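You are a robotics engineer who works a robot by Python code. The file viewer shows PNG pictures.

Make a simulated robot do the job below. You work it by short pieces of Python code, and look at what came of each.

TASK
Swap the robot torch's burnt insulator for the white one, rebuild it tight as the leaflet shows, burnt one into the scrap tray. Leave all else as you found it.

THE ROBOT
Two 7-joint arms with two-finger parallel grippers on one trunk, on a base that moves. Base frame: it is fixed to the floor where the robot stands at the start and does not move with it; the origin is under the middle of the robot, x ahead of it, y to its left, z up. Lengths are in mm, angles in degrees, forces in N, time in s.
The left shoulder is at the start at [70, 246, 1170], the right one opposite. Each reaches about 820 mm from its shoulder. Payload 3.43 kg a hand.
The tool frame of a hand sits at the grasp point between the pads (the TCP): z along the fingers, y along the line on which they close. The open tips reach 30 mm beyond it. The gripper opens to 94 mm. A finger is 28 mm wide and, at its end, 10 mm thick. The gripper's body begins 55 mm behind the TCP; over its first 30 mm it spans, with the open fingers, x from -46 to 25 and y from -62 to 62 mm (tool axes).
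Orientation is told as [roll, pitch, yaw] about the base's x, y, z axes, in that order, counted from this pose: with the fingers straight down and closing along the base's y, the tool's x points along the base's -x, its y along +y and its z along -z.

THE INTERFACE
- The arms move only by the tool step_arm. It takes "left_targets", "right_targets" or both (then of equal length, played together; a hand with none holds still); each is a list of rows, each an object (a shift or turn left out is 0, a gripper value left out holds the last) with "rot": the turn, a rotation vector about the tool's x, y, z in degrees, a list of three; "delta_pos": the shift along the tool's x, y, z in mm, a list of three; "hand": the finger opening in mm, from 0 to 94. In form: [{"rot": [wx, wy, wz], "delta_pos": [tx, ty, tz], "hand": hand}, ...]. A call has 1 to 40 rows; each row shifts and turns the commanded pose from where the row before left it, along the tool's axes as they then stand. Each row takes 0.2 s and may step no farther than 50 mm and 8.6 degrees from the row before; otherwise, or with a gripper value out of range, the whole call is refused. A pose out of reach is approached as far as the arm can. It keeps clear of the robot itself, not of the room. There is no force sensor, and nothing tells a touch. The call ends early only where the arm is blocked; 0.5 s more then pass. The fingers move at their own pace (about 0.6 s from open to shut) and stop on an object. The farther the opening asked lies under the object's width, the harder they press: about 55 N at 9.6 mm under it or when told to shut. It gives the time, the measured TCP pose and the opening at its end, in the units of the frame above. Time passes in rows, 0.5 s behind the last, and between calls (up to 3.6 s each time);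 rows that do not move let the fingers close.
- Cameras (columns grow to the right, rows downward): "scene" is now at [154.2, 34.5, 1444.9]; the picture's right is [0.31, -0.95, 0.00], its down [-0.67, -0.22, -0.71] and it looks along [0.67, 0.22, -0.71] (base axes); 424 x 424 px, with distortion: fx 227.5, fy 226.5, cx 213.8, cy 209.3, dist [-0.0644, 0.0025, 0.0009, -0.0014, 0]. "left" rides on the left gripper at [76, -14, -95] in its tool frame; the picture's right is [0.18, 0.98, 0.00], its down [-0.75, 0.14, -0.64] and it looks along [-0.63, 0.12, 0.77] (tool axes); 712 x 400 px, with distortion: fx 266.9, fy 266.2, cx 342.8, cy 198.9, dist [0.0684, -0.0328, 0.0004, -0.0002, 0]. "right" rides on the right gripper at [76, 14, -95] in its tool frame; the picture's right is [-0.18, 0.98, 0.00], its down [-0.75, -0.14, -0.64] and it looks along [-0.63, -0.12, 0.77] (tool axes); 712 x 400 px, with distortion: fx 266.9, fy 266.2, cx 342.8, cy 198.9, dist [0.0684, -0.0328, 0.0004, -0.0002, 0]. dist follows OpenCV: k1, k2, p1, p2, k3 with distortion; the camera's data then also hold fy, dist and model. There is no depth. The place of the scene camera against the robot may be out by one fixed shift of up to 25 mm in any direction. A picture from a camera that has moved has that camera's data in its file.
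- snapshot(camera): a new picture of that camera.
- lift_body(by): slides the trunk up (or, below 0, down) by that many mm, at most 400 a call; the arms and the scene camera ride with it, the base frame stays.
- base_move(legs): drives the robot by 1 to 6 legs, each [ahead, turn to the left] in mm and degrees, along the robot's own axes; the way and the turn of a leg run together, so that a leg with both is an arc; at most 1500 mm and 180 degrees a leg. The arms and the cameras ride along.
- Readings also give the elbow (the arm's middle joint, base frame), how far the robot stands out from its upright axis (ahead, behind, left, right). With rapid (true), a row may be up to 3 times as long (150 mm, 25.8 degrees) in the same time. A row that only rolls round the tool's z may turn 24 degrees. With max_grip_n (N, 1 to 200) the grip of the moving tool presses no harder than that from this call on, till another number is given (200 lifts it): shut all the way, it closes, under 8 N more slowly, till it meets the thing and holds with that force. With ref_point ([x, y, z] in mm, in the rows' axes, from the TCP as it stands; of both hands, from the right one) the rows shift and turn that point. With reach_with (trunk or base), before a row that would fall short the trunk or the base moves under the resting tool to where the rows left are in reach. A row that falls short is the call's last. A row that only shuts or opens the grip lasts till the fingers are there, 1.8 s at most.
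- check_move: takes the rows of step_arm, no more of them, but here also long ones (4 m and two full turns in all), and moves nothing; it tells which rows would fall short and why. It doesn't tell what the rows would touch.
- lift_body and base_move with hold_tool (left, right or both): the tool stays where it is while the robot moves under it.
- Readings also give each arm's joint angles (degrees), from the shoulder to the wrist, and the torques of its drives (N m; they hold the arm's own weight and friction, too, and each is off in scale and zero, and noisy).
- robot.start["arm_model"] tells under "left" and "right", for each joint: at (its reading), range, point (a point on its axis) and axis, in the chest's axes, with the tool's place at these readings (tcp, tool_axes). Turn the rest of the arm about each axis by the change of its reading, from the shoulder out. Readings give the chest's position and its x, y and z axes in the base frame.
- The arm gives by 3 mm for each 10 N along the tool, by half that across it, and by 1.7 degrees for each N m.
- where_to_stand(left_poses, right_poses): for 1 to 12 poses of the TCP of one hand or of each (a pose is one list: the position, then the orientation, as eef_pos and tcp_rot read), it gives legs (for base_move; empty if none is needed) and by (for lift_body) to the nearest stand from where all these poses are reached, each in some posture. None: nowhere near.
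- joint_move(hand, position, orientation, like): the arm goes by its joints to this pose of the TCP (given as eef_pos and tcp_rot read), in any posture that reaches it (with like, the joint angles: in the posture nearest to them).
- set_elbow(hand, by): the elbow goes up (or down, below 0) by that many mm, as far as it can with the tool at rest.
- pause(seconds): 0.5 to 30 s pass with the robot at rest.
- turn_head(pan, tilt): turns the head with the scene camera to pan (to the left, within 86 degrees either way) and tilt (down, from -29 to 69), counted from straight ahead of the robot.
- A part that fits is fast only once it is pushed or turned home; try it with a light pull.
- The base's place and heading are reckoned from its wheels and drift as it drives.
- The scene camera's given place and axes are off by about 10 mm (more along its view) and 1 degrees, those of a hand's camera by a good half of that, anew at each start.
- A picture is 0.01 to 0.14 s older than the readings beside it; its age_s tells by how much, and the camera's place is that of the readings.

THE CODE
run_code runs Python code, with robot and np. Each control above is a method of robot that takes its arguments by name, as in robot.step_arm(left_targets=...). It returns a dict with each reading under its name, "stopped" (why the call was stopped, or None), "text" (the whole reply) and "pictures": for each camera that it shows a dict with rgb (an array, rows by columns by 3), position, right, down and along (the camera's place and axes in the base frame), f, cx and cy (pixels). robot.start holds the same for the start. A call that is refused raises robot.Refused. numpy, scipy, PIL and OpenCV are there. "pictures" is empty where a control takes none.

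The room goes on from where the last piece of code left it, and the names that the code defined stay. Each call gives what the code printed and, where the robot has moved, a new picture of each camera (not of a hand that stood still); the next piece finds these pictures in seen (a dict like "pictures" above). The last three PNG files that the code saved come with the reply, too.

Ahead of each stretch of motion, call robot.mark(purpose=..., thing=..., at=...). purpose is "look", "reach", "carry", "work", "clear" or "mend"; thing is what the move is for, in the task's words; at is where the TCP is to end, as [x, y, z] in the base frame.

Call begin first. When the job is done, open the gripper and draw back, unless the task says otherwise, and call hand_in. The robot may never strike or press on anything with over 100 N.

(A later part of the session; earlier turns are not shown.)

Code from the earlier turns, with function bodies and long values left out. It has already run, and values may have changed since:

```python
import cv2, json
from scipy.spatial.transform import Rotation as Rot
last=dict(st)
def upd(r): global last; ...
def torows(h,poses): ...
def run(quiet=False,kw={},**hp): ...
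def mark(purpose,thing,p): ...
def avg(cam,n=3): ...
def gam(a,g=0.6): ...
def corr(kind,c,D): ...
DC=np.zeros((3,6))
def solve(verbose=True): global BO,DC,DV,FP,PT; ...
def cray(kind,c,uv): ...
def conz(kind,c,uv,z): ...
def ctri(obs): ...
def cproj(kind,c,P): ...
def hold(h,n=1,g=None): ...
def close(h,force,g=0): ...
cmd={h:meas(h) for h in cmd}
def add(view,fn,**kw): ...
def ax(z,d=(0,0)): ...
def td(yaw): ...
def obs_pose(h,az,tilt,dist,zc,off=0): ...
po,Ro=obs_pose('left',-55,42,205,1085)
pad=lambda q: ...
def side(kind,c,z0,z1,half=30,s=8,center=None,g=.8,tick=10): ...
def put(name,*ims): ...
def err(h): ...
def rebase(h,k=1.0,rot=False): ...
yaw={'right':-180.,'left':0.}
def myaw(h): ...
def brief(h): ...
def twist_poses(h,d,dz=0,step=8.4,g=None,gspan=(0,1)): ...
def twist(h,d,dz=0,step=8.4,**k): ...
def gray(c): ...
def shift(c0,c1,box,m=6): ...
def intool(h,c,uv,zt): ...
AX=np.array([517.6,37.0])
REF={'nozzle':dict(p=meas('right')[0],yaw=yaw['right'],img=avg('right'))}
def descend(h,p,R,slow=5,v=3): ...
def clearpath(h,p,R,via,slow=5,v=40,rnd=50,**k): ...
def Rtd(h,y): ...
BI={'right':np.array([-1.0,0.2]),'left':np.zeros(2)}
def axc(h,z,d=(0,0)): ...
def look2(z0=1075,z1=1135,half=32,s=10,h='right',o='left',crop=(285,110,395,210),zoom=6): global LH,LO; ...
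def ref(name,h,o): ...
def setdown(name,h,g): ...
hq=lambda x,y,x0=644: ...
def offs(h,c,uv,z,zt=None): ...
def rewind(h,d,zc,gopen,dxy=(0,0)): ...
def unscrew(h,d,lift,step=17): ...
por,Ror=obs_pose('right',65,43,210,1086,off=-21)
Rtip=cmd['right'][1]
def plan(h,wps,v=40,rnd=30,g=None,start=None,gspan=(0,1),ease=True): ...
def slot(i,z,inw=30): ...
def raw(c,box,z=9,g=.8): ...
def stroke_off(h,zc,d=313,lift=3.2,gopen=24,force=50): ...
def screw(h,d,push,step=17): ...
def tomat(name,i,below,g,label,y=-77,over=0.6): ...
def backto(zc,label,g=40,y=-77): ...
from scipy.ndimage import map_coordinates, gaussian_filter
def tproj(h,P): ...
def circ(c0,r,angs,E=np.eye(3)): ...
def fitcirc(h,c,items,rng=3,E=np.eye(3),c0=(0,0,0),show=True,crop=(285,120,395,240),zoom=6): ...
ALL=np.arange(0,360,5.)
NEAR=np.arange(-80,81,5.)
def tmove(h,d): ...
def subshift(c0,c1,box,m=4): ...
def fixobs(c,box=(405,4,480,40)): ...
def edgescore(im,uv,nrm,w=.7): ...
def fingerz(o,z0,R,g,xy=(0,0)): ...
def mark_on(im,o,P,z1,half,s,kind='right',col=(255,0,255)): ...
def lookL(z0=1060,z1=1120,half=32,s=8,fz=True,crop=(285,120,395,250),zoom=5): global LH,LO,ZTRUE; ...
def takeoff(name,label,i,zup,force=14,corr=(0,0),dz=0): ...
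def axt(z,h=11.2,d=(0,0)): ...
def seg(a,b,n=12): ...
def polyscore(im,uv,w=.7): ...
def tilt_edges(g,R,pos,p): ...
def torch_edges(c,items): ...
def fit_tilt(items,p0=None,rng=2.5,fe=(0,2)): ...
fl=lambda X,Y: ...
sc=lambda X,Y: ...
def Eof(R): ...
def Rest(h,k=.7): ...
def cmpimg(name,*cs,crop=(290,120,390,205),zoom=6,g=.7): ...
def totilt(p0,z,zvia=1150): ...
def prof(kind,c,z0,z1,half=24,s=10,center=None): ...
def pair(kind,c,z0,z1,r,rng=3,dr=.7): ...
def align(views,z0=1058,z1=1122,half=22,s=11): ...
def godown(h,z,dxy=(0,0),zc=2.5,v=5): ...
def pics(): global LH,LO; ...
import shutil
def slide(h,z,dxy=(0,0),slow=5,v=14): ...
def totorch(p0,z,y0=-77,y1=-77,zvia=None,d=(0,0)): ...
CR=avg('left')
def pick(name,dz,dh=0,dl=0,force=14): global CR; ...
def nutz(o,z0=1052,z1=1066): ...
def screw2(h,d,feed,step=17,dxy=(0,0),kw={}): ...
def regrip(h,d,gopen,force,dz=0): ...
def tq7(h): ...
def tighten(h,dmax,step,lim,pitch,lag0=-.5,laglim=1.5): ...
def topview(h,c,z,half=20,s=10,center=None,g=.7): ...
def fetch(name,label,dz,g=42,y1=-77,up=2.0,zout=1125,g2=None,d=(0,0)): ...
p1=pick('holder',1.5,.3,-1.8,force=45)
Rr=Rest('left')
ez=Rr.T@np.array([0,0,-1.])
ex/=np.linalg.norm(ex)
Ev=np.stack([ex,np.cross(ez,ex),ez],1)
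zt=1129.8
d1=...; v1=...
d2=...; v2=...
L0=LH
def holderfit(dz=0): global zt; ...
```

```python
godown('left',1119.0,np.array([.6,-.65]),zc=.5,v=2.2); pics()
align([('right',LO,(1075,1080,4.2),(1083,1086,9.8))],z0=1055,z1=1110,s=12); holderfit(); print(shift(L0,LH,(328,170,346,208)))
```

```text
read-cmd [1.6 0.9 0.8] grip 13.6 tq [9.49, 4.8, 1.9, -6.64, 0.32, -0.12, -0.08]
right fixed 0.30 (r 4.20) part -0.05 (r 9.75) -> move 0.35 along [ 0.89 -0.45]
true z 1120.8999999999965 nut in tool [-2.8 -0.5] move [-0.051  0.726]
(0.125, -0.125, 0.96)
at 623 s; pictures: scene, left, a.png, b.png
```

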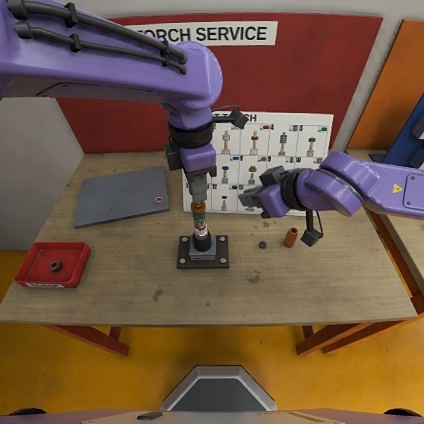

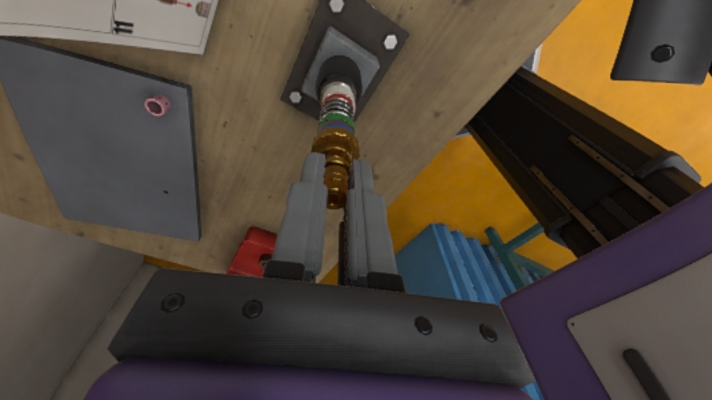

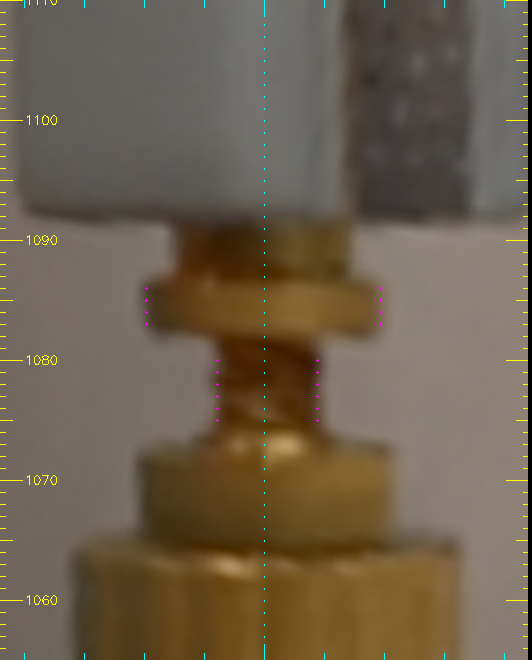

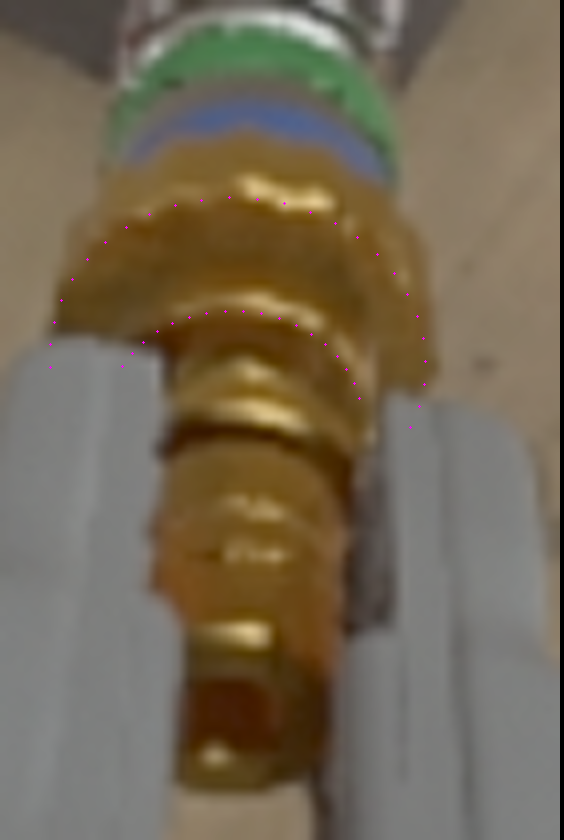

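```python
mark('work','tip holder',ax(1111))
godown('left',1115.5,np.array([.25,0]),zc=1.5,v=2.2); pics(); a0=side('right',LO,1055,1110,22,10); brief('left')
oH=np.array([-2.0,-.3,0])
rows=[{'rot':[0,0,8.]}]+[{'rot':[0,0,17.]}]*3
try: print(robot.check_move(left_targets=rows,ref_point=list(oH))['text'][:400])
except Exception as e: print('ERR',e)
put('a.png',a0); print(cmd['left'][0][:2]+(cmd['left'][1]@oH)[:2]-AX)
```

```text
read-cmd [2.7 1.9 4.8] grip 13.6 tq [8.84, 3.39, 1.87, -6.34, 0.27, -0.05, -0.03]
l yaw 109.3 (lag -0.70) z 1120.3 (dz 4.8) xy-AX [ 1.77 -2.48] grip 13.6 J7 162 tq7 -0.03 tq1 8.8
every row is in reach
[-1.352 -2.418]
at 624 s; pictures: scene, a.png
```

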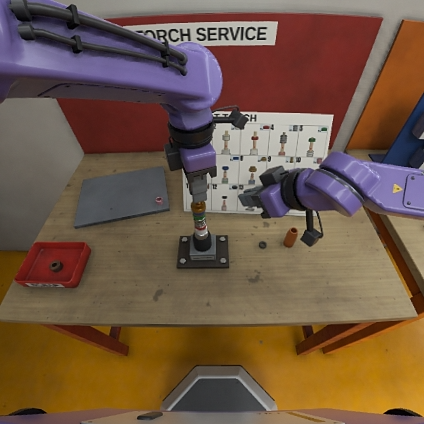

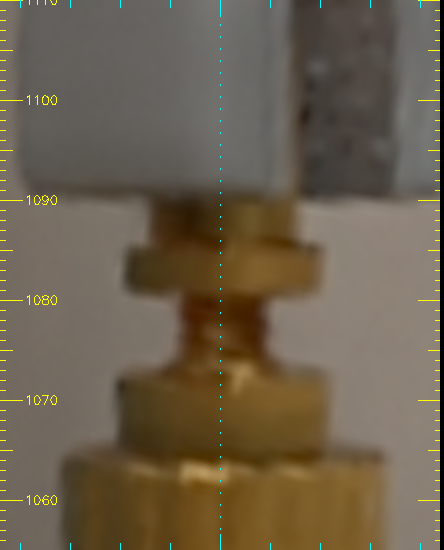

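```python
def screw_about(h,d,feed,o,dxy=(0,0),step=17):
    p,R=cmd[h]; o=np.array(o,float); dp=np.array([dxy[0],dxy[1],-feed])
    n=int(np.ceil((d-8)/step))
    rows=[{'rot':[0,0,8.],'delta_pos':[float(x) for x in R.T@dp]}]+[{'rot':[0,0,float((d-8)/n)]}]*n
    try:
        r=upd(robot.step_arm(**{h+'_targets':rows},ref_point=[float(x) for x in o]))
        R2=R@Rot.from_euler('z',d,degrees=True).as_matrix(); cmd[h]=(p+R@o+dp-R2@o,R2)
        if r['stopped']: print('STOPPED',r['stopped'],r['text'][:500])
    except robot.Refused as e:
        print('refused',str(e)[:200]); n=int(np.ceil(d/8.5)); ps=[]
        for i in range(1,n+1):
            R2=R@Rot.from_euler('z',d*i/n,degrees=True).as_matrix(); ps.append((p+R@o+dp*i/n-R2@o,R2,None))
        r=run(quiet=True,**{h:ps})
    yaw[h]-=d; brief(h); return r
screw_about('left',385,0.2,oH,dxy=(.3,.7)); pics()
put('a.png',a0,side('right',LO,1055,1110,22,10)); cmpimg('b.png',L0,LH,crop=(305,110,375,215),zoom=6)
```

```text
l yaw -275.7 (lag -0.70) z 1117.8 (dz 2.5) xy-AX [ 0.67 -1.47] grip 13.5 J7 -143 tq7 -0.08 tq1 12.7
at 630 s; pictures: scene, left, a.png, b.png
```

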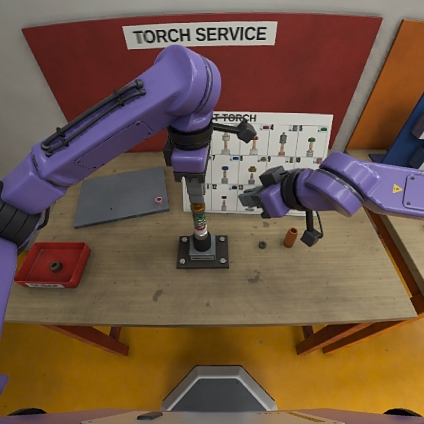

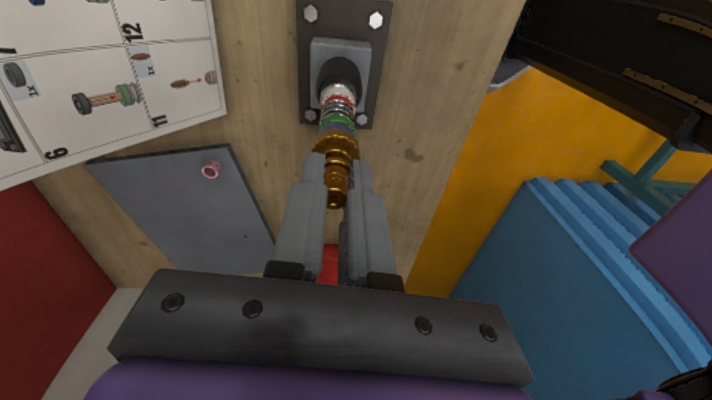

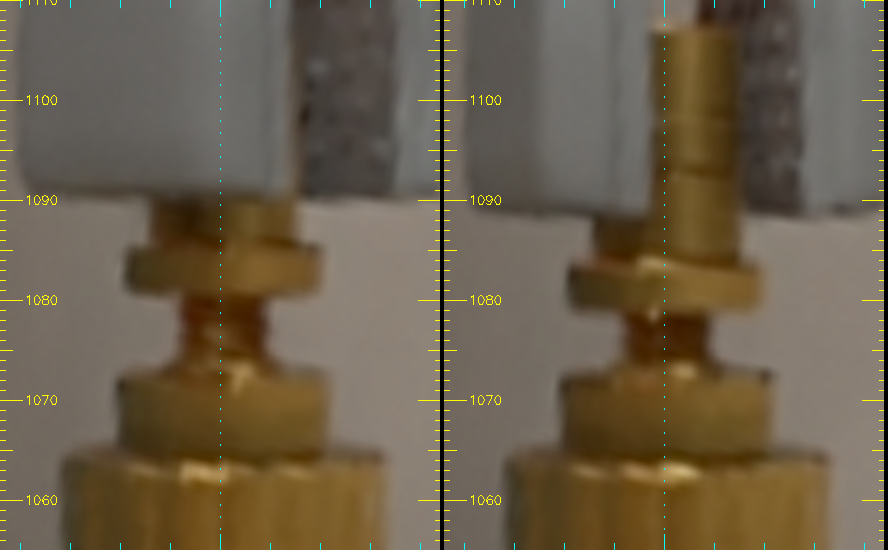

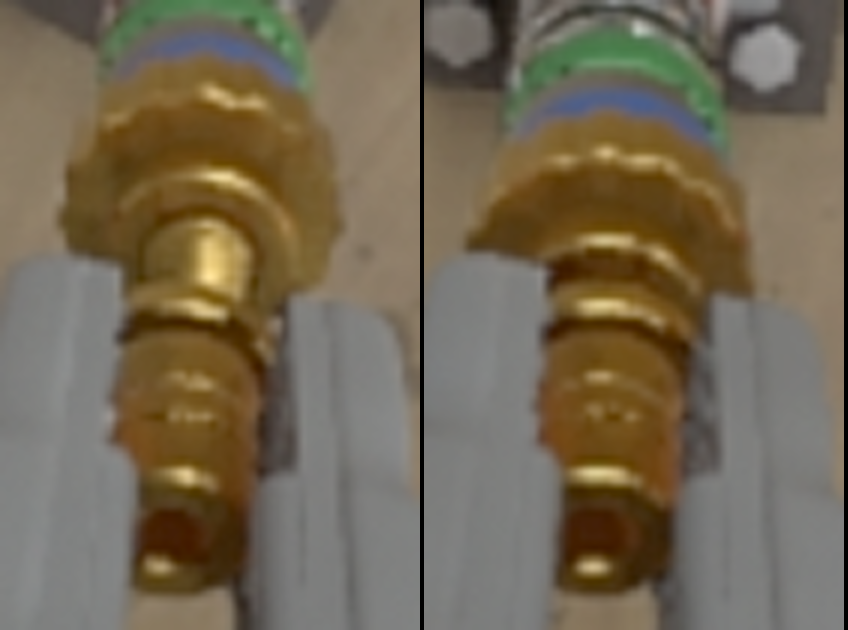

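```python
def regrip(h,d,gopen,force,dz=0,dxy=(0,0)):
    p,R=cmd[h]
    run(quiet=True,**{h:[(p,R,gopen)]})
    ps=twist_poses(h,d,0,23.5)
    if dz or dxy[0] or dxy[1]:
        p2=p+[dxy[0],dxy[1],dz]; n=int(np.ceil((d-8)/23.5))
        ps=[(p2,R@Rot.from_euler('z',-(8+(d-8)*i/n),degrees=True).as_matrix(),None) for i in range(n+1)]
    run(quiet=True,**{h:ps}); yaw[h]+=d
    run(quiet=True,kw=dict(max_grip_n=force),**{h:hold(h,1,0)}); brief(h)
ims=[]
dxy=AX+[-1.0,-1.4]-cmd['left'][0][:2]; print(dxy)
regrip('left',380,24,45,dz=-.3,dxy=dxy); H0=avg('left')
screw2('left',392,1.6); pics(); ims.append(side('right',LO,1055,1110,22,10))
if abs(tq7('left')+.06)<.2:
    regrip('left',392,24,45)
    screw2('left',392,1.6); pics(); ims.append(side('right',LO,1055,1110,22,10))
put('a.png',*ims); cmpimg('b.png',H0,LH,crop=(305,110,375,215),zoom=6)
```

```text
[0.525 2.284]
l yaw 104.1 (lag -0.90) z 1117.2 (dz 2.2) xy-AX [0.37 0.39] grip 14.4 J7 155 tq7 -0.07 tq1 10.3
l yaw -287.7 (lag -0.70) z 1114.3 (dz 0.9) xy-AX [0.57 0.85] grip 14.1 J7 -154 tq7 -0.14 tq1 12.8
l yaw 104.4 (lag -0.60) z 1115.6 (dz 2.2) xy-AX [-0.06  0.14] grip 13.7 J7 155 tq7 -0.05 tq1 10.1
l yaw -288.0 (lag -1.00) z 1113.3 (dz 1.5) xy-AX [-0.2  -0.45] grip 13.5 J7 -154 tq7 -0.10 tq1 12.8
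at 652 s; pictures: scene, left, a.png, b.png
```

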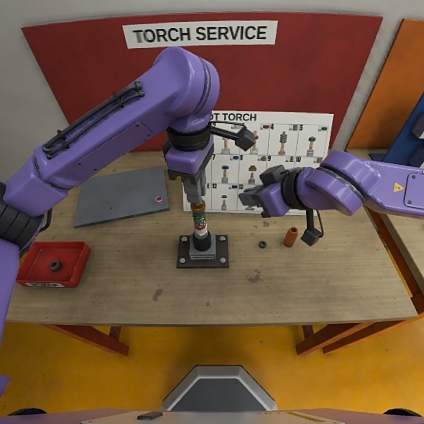

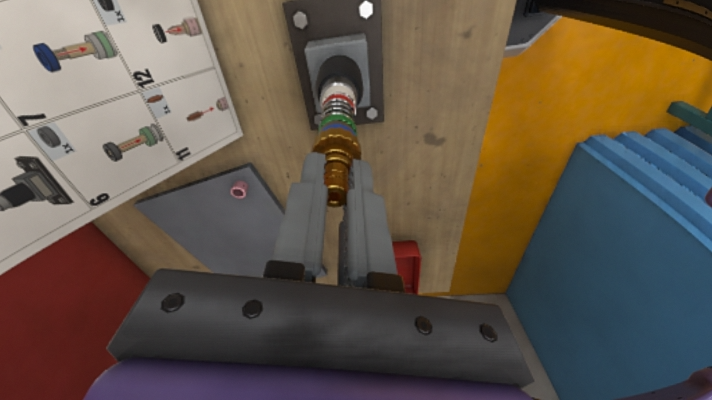

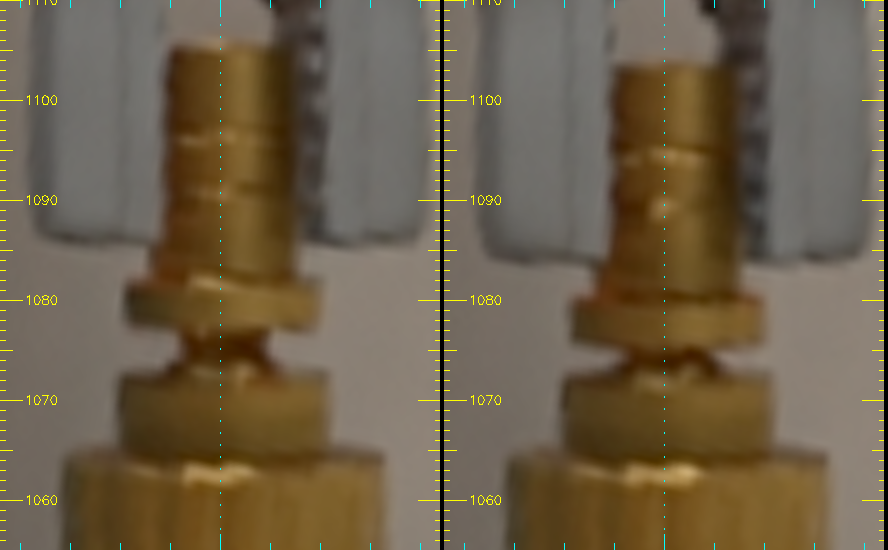

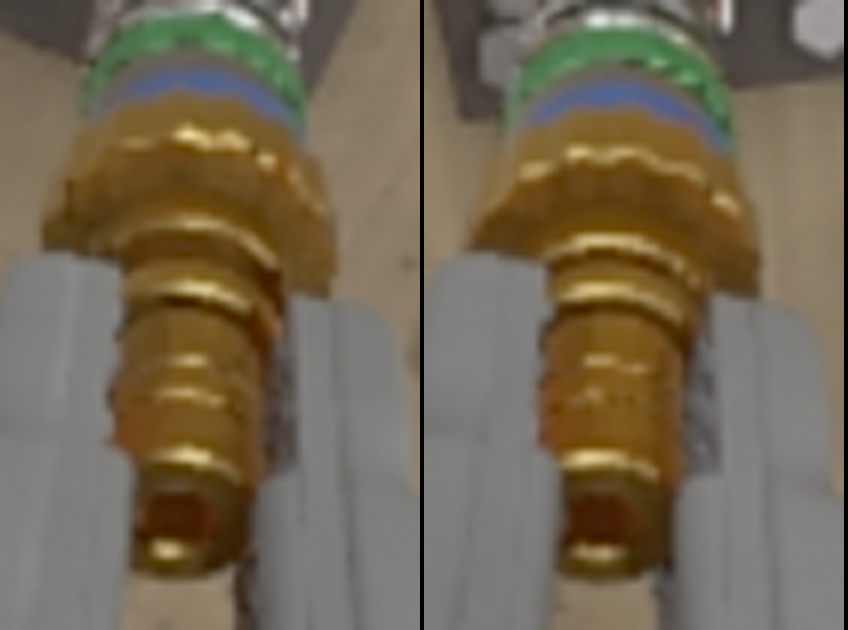

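```python
regrip('left',392,24,200)
screw2('left',392,1.5); pics(); ims=[ims[-1],side('right',LO,1055,1110,22,10),side('right',fixobs(REF['holder0']['oimg']),1055,1110,22,10),side('right',REF['pink']['upo'],1055,1110,22,10)]
put('a.png',*ims)
```

```text
l yaw 104.3 (lag -0.70) z 1113.2 (dz 1.4) xy-AX [-0.17 -0.9 ] grip 14.2 J7 155 tq7 -0.09 tq1 9.6
l yaw -287.8 (lag -0.80) z 1113.0 (dz 2.7) xy-AX [-0.31 -0.19] grip 13.8 J7 -154 tq7 -0.16 tq1 12.1
at 663 s; pictures: scene, a.png
```

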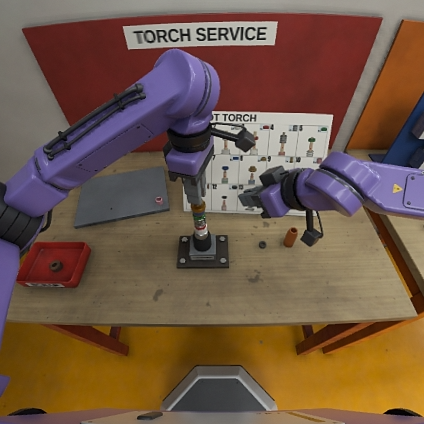

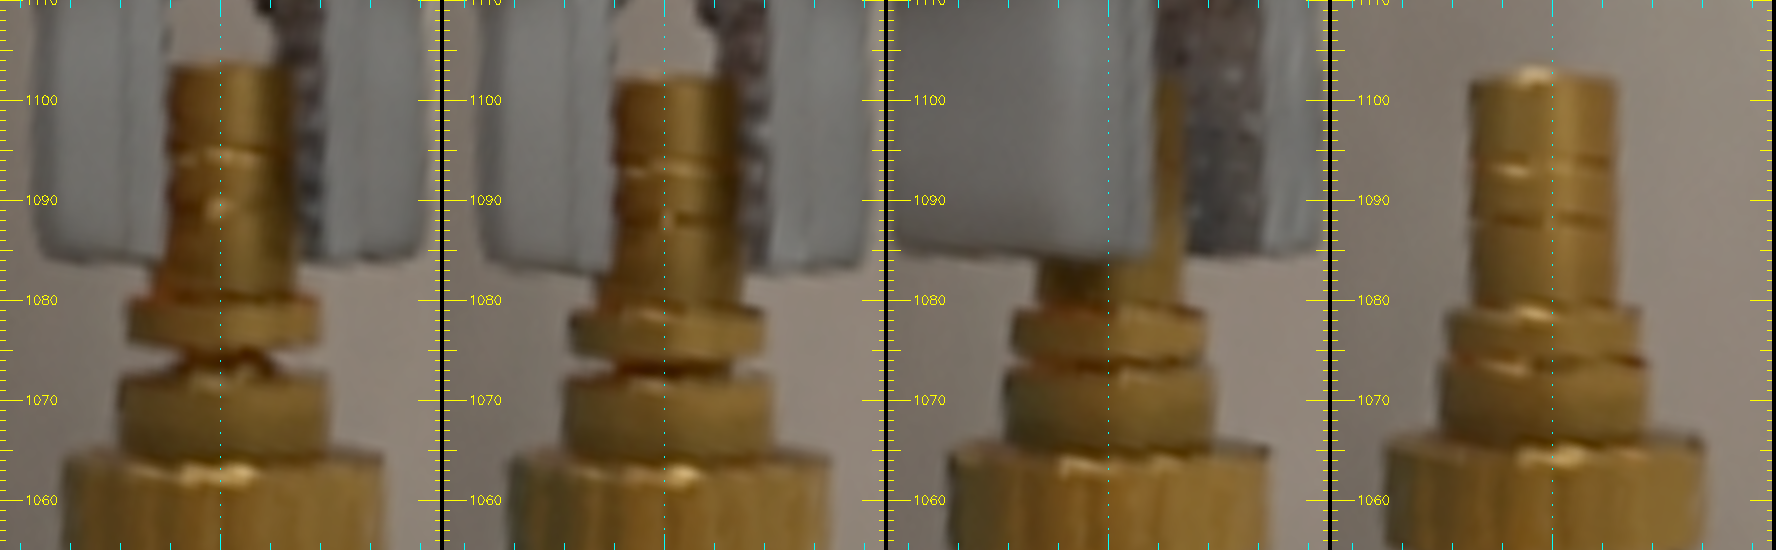

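```python
regrip('left',211,24,200)
print(tighten('left',211,30,.27,0))
pics(); put('a.png',ims[1],side('right',LO,1055,1110,22,10))
```

```text
l yaw -76.8 (lag -0.80) z 1112.0 (dz 1.7) xy-AX [ 0.29 -0.33] grip 13.8 J7 15 tq7 -0.01 tq1 12.6
l yaw -106.8 (lag -0.80) z 1112.1 (dz 1.8) xy-AX [ 0.6  -0.36] grip 13.6 J7 -9 tq7 -0.11 tq1 11.7
l yaw -136.9 (lag -0.90) z 1111.4 (dz 1.1) xy-AX [0.52 0.22] grip 14.2 J7 -34 tq7 -0.24 tq1 12.1
l yaw -166.4 (lag -0.40) z 1112.5 (dz 2.2) xy-AX [ 1.51 -0.52] grip 13.8 J7 -58 tq7 -0.34 tq1 12.4
90
at 670 s; pictures: scene, left, a.png
```

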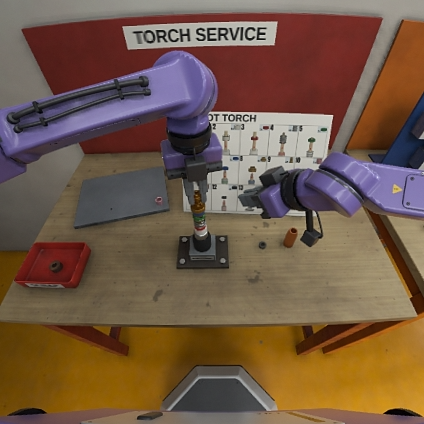

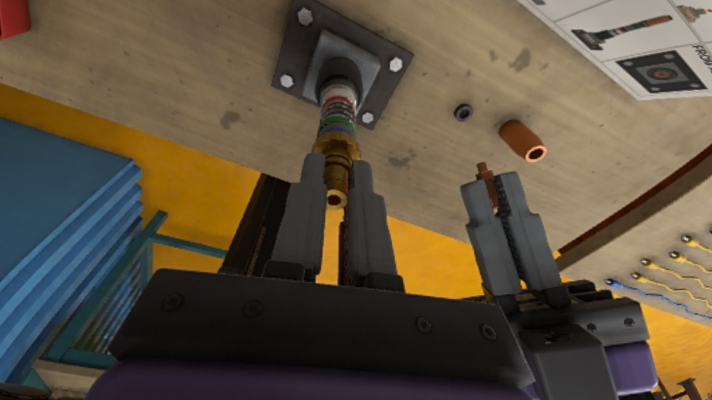

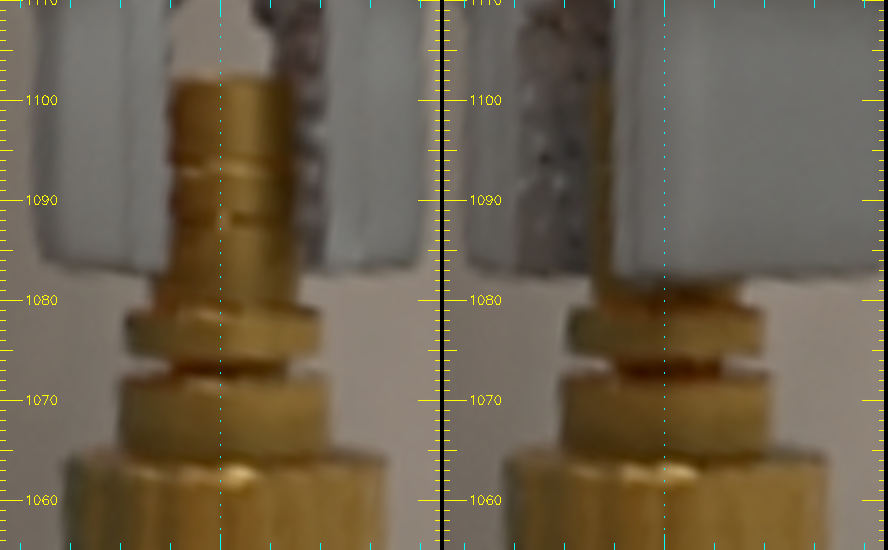

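```python
def zedge(o,x0,x1,z0,z1,kind='right'):
    "heights of level edges in a strip of the side view"
    pos,_=corr(kind,o,DC); d=AX-pos[:2]; d/=np.linalg.norm(d); rt=np.array([d[1],-d[0]])
    xs=np.arange(x0,x1+.01,.25); zs=np.arange(z0,z1,.05); X,Z=np.meshgrid(xs,zs)
    uv=cproj(kind,o,np.stack([AX[0]+X*rt[0],AX[1]+X*rt[1],Z],-1).reshape(-1,3)).reshape(*X.shape,2).astype(np.float32)
    im=cv2.remap(o['rgb'].astype(np.float32),uv[...,0],uv[...,1],cv2.INTER_CUBIC).mean(1)
    b=im[:,2]-0*im[:,0]; g=np.gradient(gaussian_filter(b,5))
    from scipy.signal import find_peaks
    pk=find_peaks(np.abs(g),height=np.abs(g).max()*.35)[0]
    return [(round(float(zs[i]),2),int(np.sign(g[i]))) for i in pk]
LOa=fixobs(avg('right',6))
twist('left',-60,0,step=12); LOb=fixobs(avg('right',6)); pics()
for o in (LOa,LOb,fixobs(REF['holder0']['oimg']),REF['pink']['upo']): print(zedge(o,8.0,9.2,1070,1081.5),zedge(o,-8.8,-7.8,1070,1081.5))
put('a.png',side('right',LOa,1055,1110,22,10),side('right',LOb,1055,1110,22,10))
```

```text
l yaw -226.6 (lag -0.60) z 1112.4 (dz 2.1) xy-AX [ 0.12 -1.24] grip 14.3 J7 -108 tq7 -0.26 tq1 12.6
[(1073.0, 1), (1074.3, -1), (1079.45, 1)] [(1072.55, 1), (1074.4, -1), (1079.3, 1)]
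[(1072.45, 1), (1074.4, -1), (1079.55, 1)] [(1072.55, 1), (1074.55, -1), (1079.45, 1)]
[(1079.25, 1)] [(1073.2, 1), (1074.3, -1), (1079.1, 1)]
[(1073.2, -1), (1074.3, 1), (1079.45, 1)] [(1078.45, 1)]
at 671 s; pictures: scene, left, a.png
```

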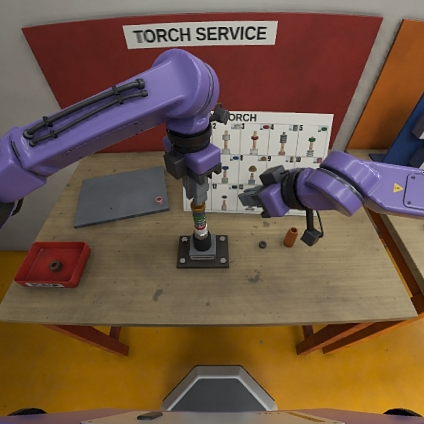

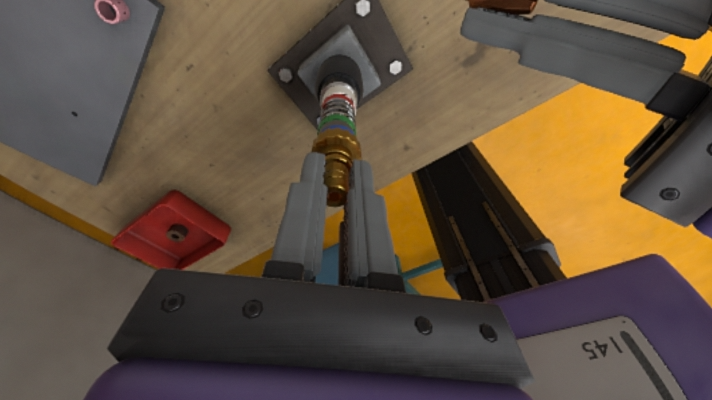

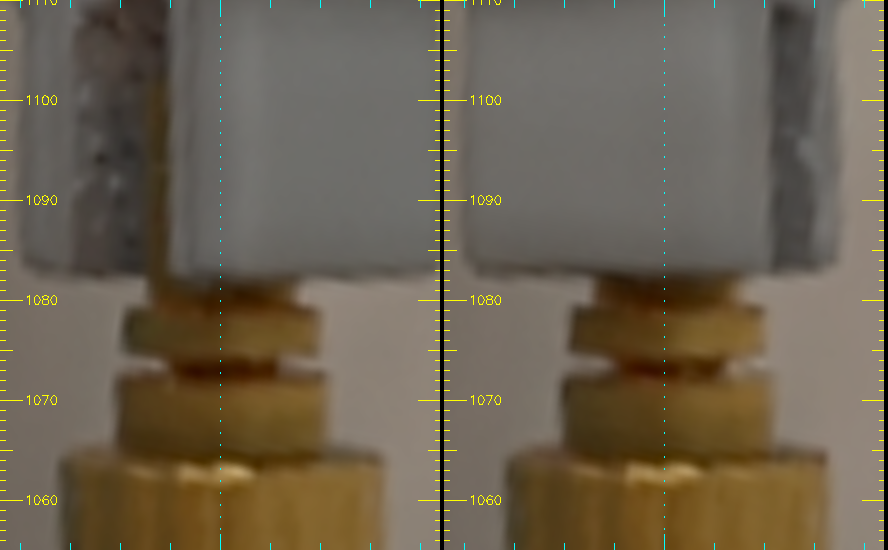

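```python
fetch('pink','pink diffuser',0,g=35,y1=-77,up=1.5,zout=1150)
put('b.png',side('right',LO,1055,1110,22,10),side('right',REF['pink']['upo'],1055,1110,22,10))
```

```text
left t 677.8 pos [696.91  182.933 911.5  ] err [ 4.792 -3.145  1.8  ] roterr [ 0.501 -0.096  0.9  ] grip 35.1 q [94.5, 20.0, 65.9, 52.7, -45.8, -89.5, -22.0] tq [15.99, -0.93, 8.35, -2.12, -0.04, -0.03, -0.05]
[694.519 183.183 907.3  ] [692.118 186.078 908.2  ]
at 678 s; pictures: scene, left, a.png, c.png, b.png
```

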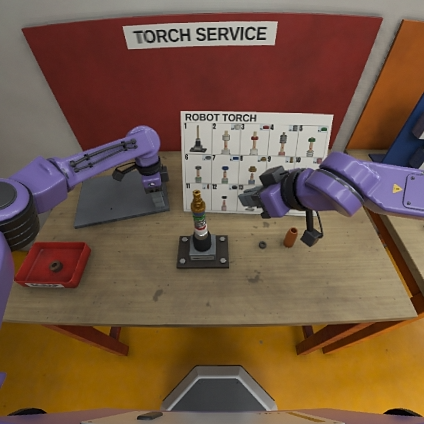

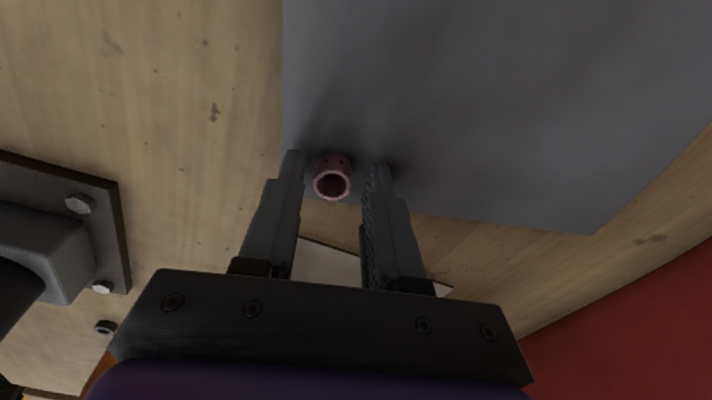

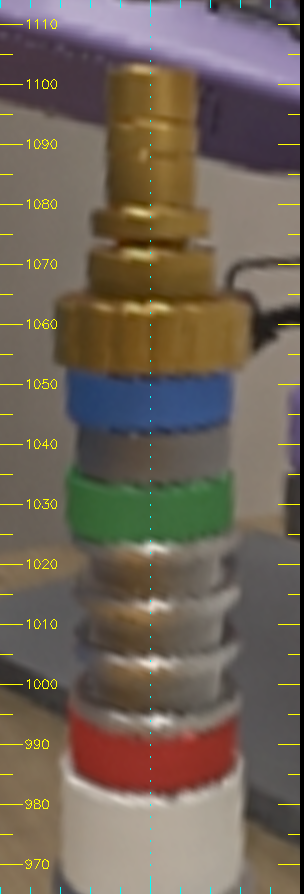

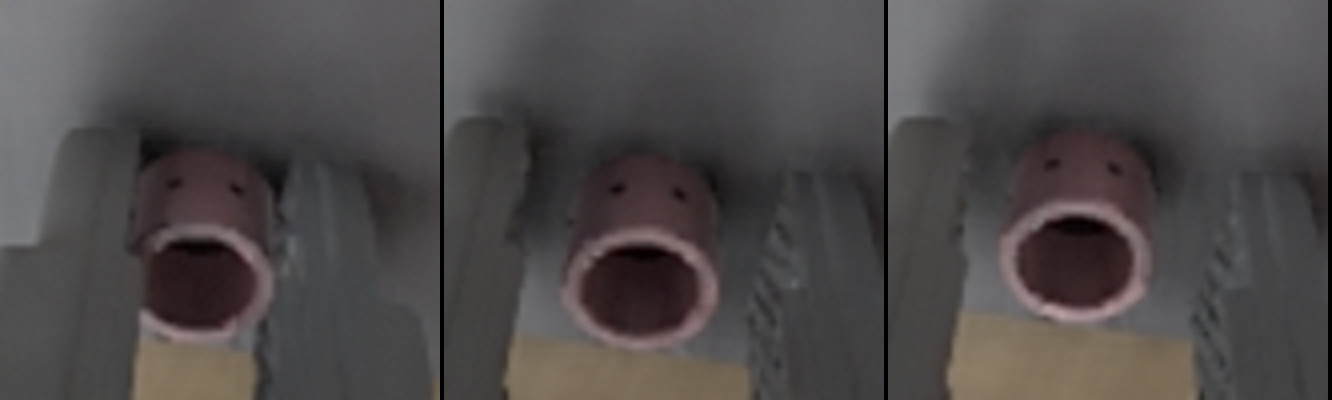

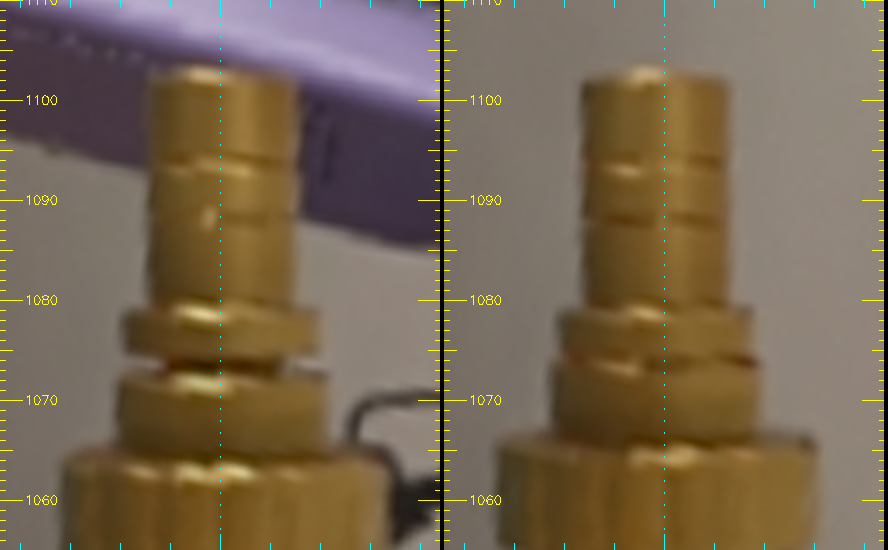

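```python
p1=pick('pink',3.2,-.8,-1.7,force=14)
mark('carry','pink diffuser',ax(1113))
BI['left']=np.array([-1.2,-1.0])
if 19<last['left_grip_width']<22.5:
    ps=totorch(p1,1140.5,-77,-77)
    t=robot.check_move(left_targets=torows('left',ps))['text']; print(t[:300],len(ps))
    if 'every row' in t:
        run(left=ps); pics()
        m=align([('right',LO,(1082,1100,7.4),(1107,1110,10.7)),('left',LH,(1058,1064,15.8),(1120,1128,10.5))],z0=1055,z1=1145,s=9)
        cmpimg('b.png',REF['pink']['up'],CR,LH,crop=(285,110,395,220),zoom=4)
```

```text
l yaw -78.0 (lag -1.00) z 906.4 (dz -0.1) xy-AX [176.29 146.23] grip 19.9 J7 -22 tq7 -0.11 tq1 15.5
every row is in reach 14
left t 682.7 pos [ 516.514   37.79  1143.5  ] err [0.114 1.79  3.   ] roterr [0.299 0.103 1.   ] grip 19.9 q [128.8, 21.1, 70.3, 91.3, -21.1, -104.5, 17.6] tq [11.58, 1.42, 9.92, -4.05, -0.03, -0.01, -0.08]
right fixed 0.25 (r 7.35) part -1.15 (r 10.15) -> move 1.40 along [ 0.89 -0.45]
left fixed 0.40 (r 16.20) part 0.30 (r 9.80) -> move 0.10 along [-0.94 -0.34]
move [ 0.59 -1.93]
at 683 s; pictures: scene, left, a.png, b.png
```

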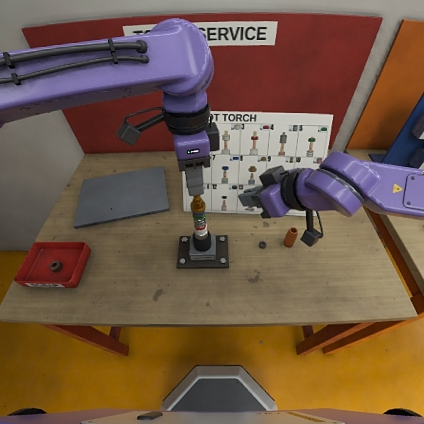

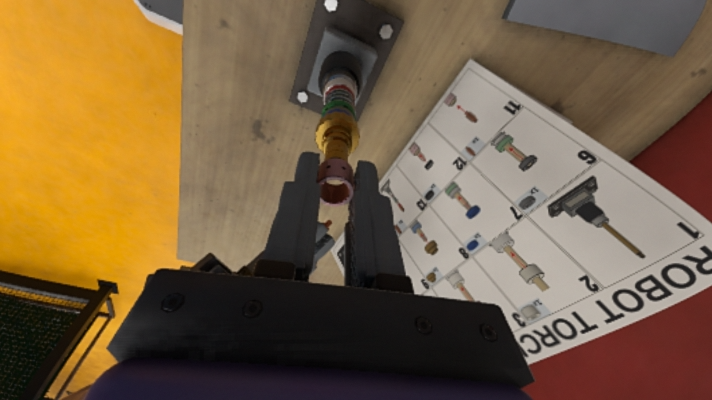

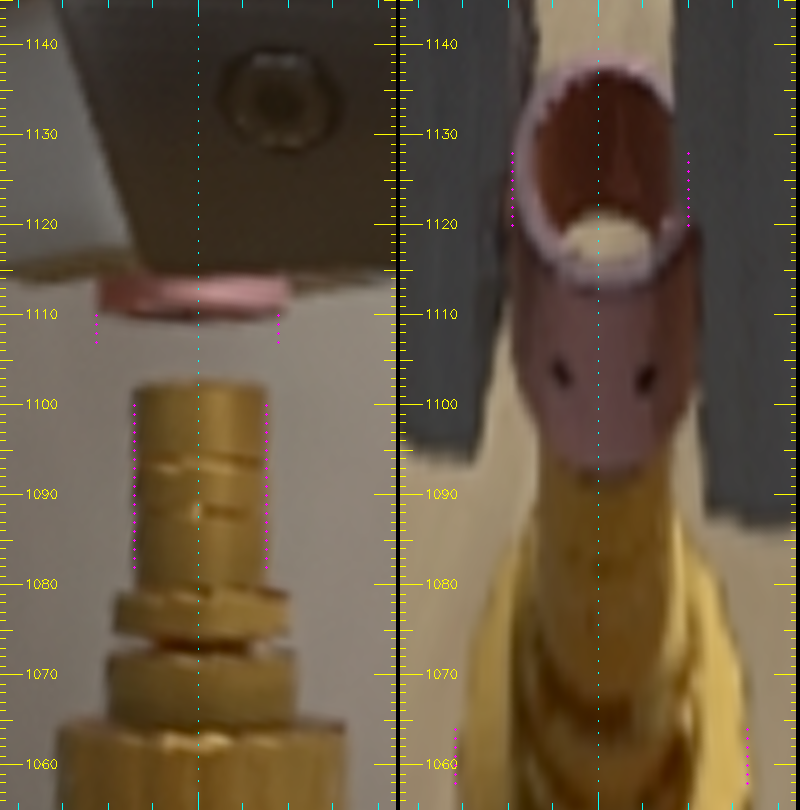

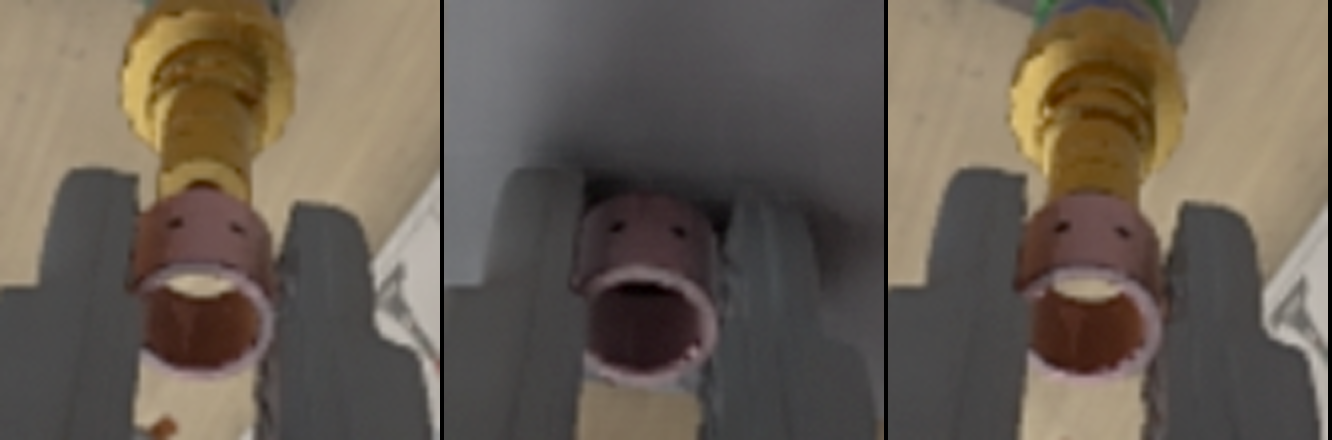

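```python
L0=LH
godown('left',1134.2,np.array([.45,-.85]),zc=3,v=3.5); pics()
m=align([('right',LO,(1082,1100,7.4),(1104.5,1107,10.7)),('left',LH,(1072,1082,7.4),(1099,1108,10.5))],z0=1060,z1=1135,s=10)
```

```text
read-cmd [2.2 2.  3.3] grip 19.9 tq [11.58, 0.64, 9.99, -4.48, -0.08, -0.04, -0.09]
right fixed 0.20 (r 7.40) part 1.15 (r 10.35) -> move -0.95 along [ 0.89 -0.45]
left fixed -1.00 (r 8.10) part -0.35 (r 10.35) -> move -0.65 along [-0.95 -0.32]
move [-0.02  2.06]
at 684 s; pictures: scene, left, a.png
```

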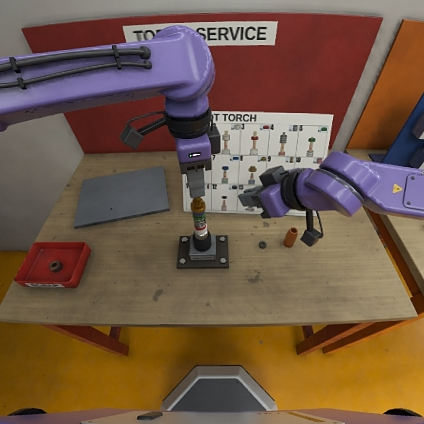

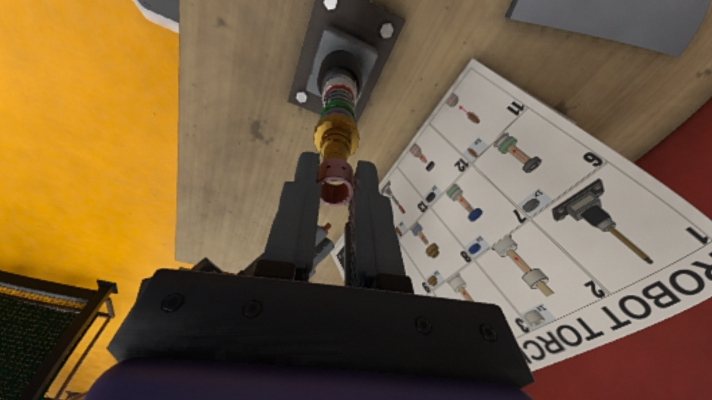

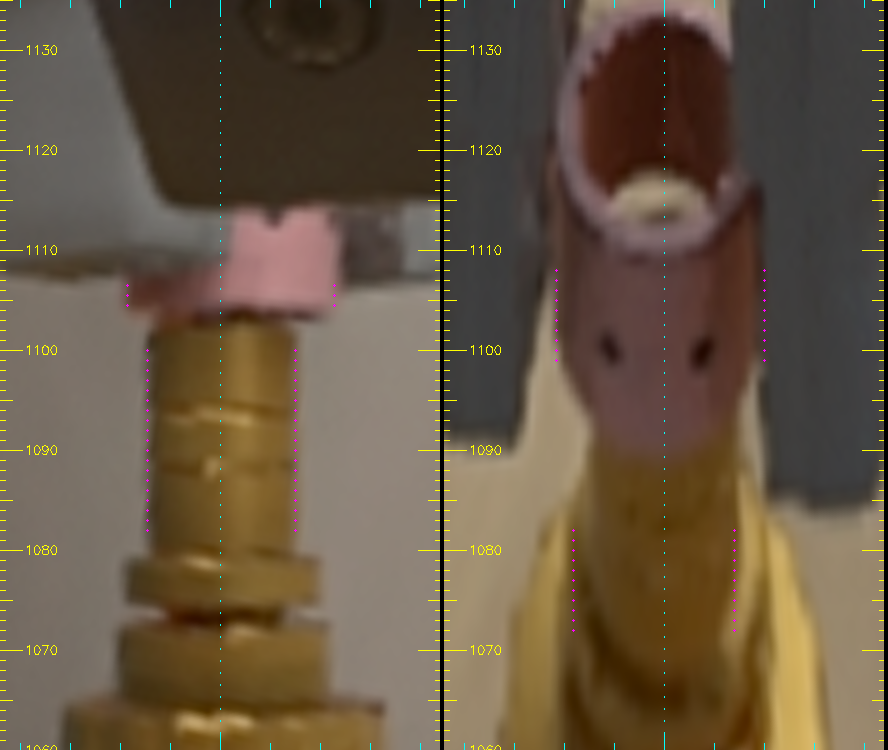

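```python
godown('left',1127,np.array([-.6,.65]),zc=.5,v=3.3); pics()
s_=shift(L0,LH,(322,165,350,205)); print(s_)
m=align([('right',LO,(1082,1092,7.4),(1097.5,1100,10.7))],z0=1060,z1=1125,s=10); shutil.copy('a.png','c.png')
if abs(s_[0])<.6 and abs(s_[1])<.6:
    slide('left',1110.2,(0,0),v=6); pics()
    put('a.png',side('right',LO,1055,1115,22,10),side('right',fixobs(REF['pink']['oimg']),1055,1115,22,10))
cmpimg('b.png',L0,LH,REF['pink']['img'],crop=(285,110,395,220),zoom=4)
```

```text
read-cmd [1.2 1.4 2.5] grip 19.9 tq [11.5, 0.44, 9.67, -3.97, -0.03, -0.15, -0.04]
(0.125, -0.625, 0.73)
right fixed 0.15 (r 7.35) part -0.35 (r 10.75) -> move 0.50 along [ 0.89 -0.45]
at 685 s; pictures: scene, left, a.png, c.png, b.png
```

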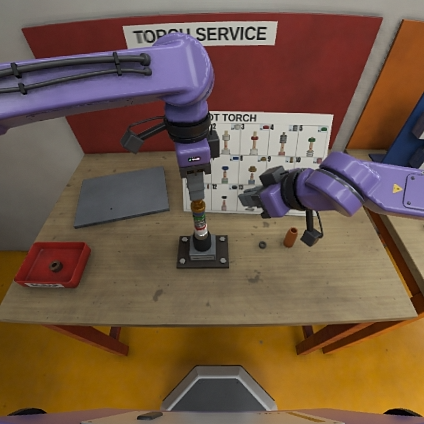

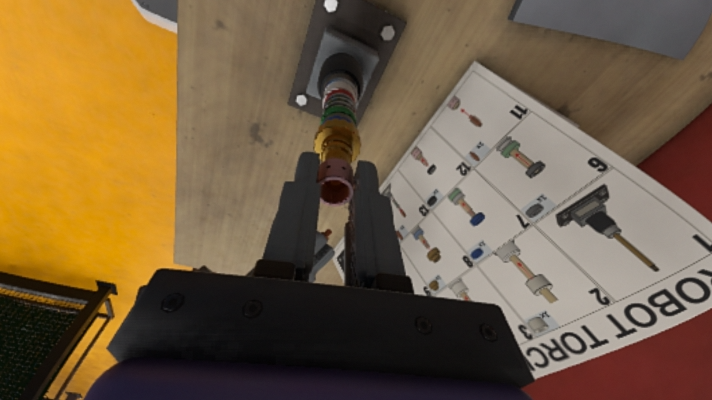

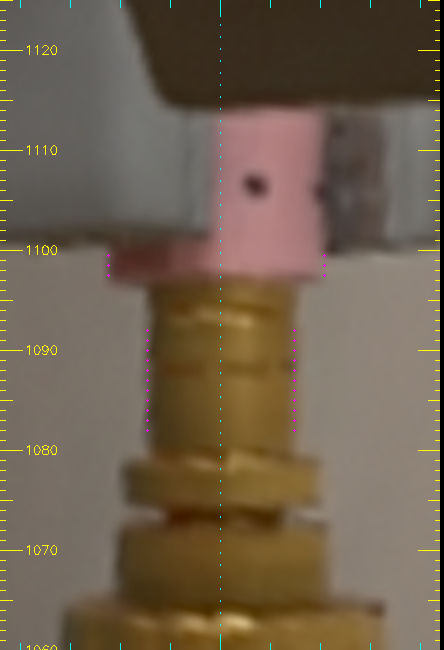

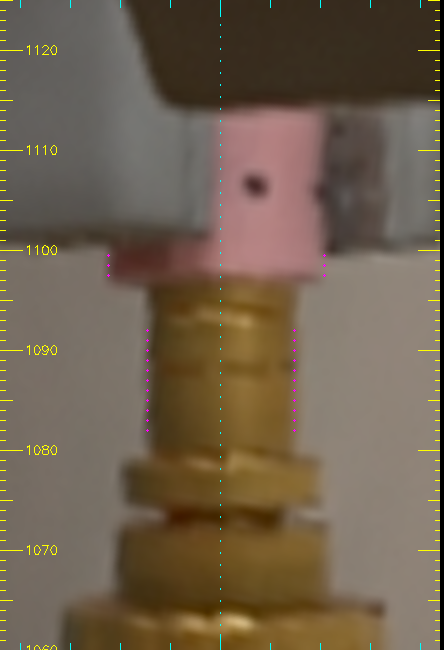

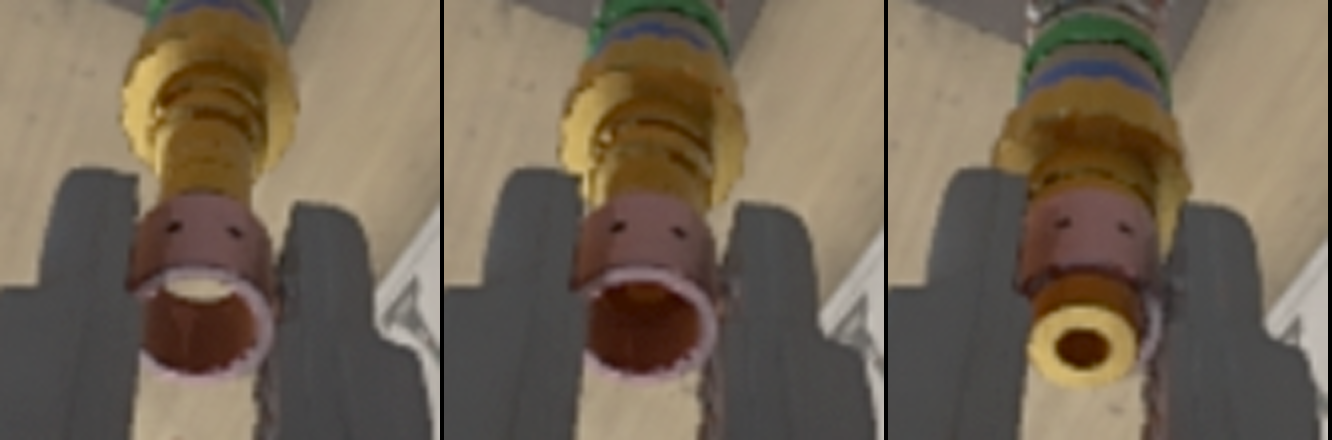

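```python
slide('left',1109.8,(.3,-.15),v=6); pics()
put('a.png',side('right',LO,1055,1115,22,10),side('right',fixobs(REF['pink']['oimg']),1055,1115,22,10))
cmpimg('b.png',L0,LH,REF['pink']['img'],crop=(285,110,395,220),zoom=4)
print(po,Ro,por,Rtip,REF['tip_up']['cmd'],REF['tip_free']['cmd'],REF['tip']['cmd'],REF['tip']['yaw'],REF['tip_free']['yaw'])
put('c.png',*[side('left',REF[k]['oimg'],1075,1135,22,9) for k in ('black','tip','tip_free','tip_up')])
```

```text
read-cmd [1.6 0.9 3.7] grip 19.7 tq [12.23, 1.31, 9.61, -3.56, 0.0, -0.14, -0.03]
[ 481.047  113.868 1077.912] [[-0.384  0.819  0.426]
 [ 0.548  0.574 -0.609]
 [-0.743  0.    -0.669]] [ 525.839  -79.126 1076.793] [[-0.978 -0.208  0.   ]
 [-0.208  0.978  0.   ]
 [ 0.     0.    -1.   ]] [ 517.6   37.6 1156. ] [ 517.6   37.6 1143.4] [ 517.6   37.6 1139.6] -288 12
at 686 s; pictures: scene, left, a.png, b.png, c.png
```

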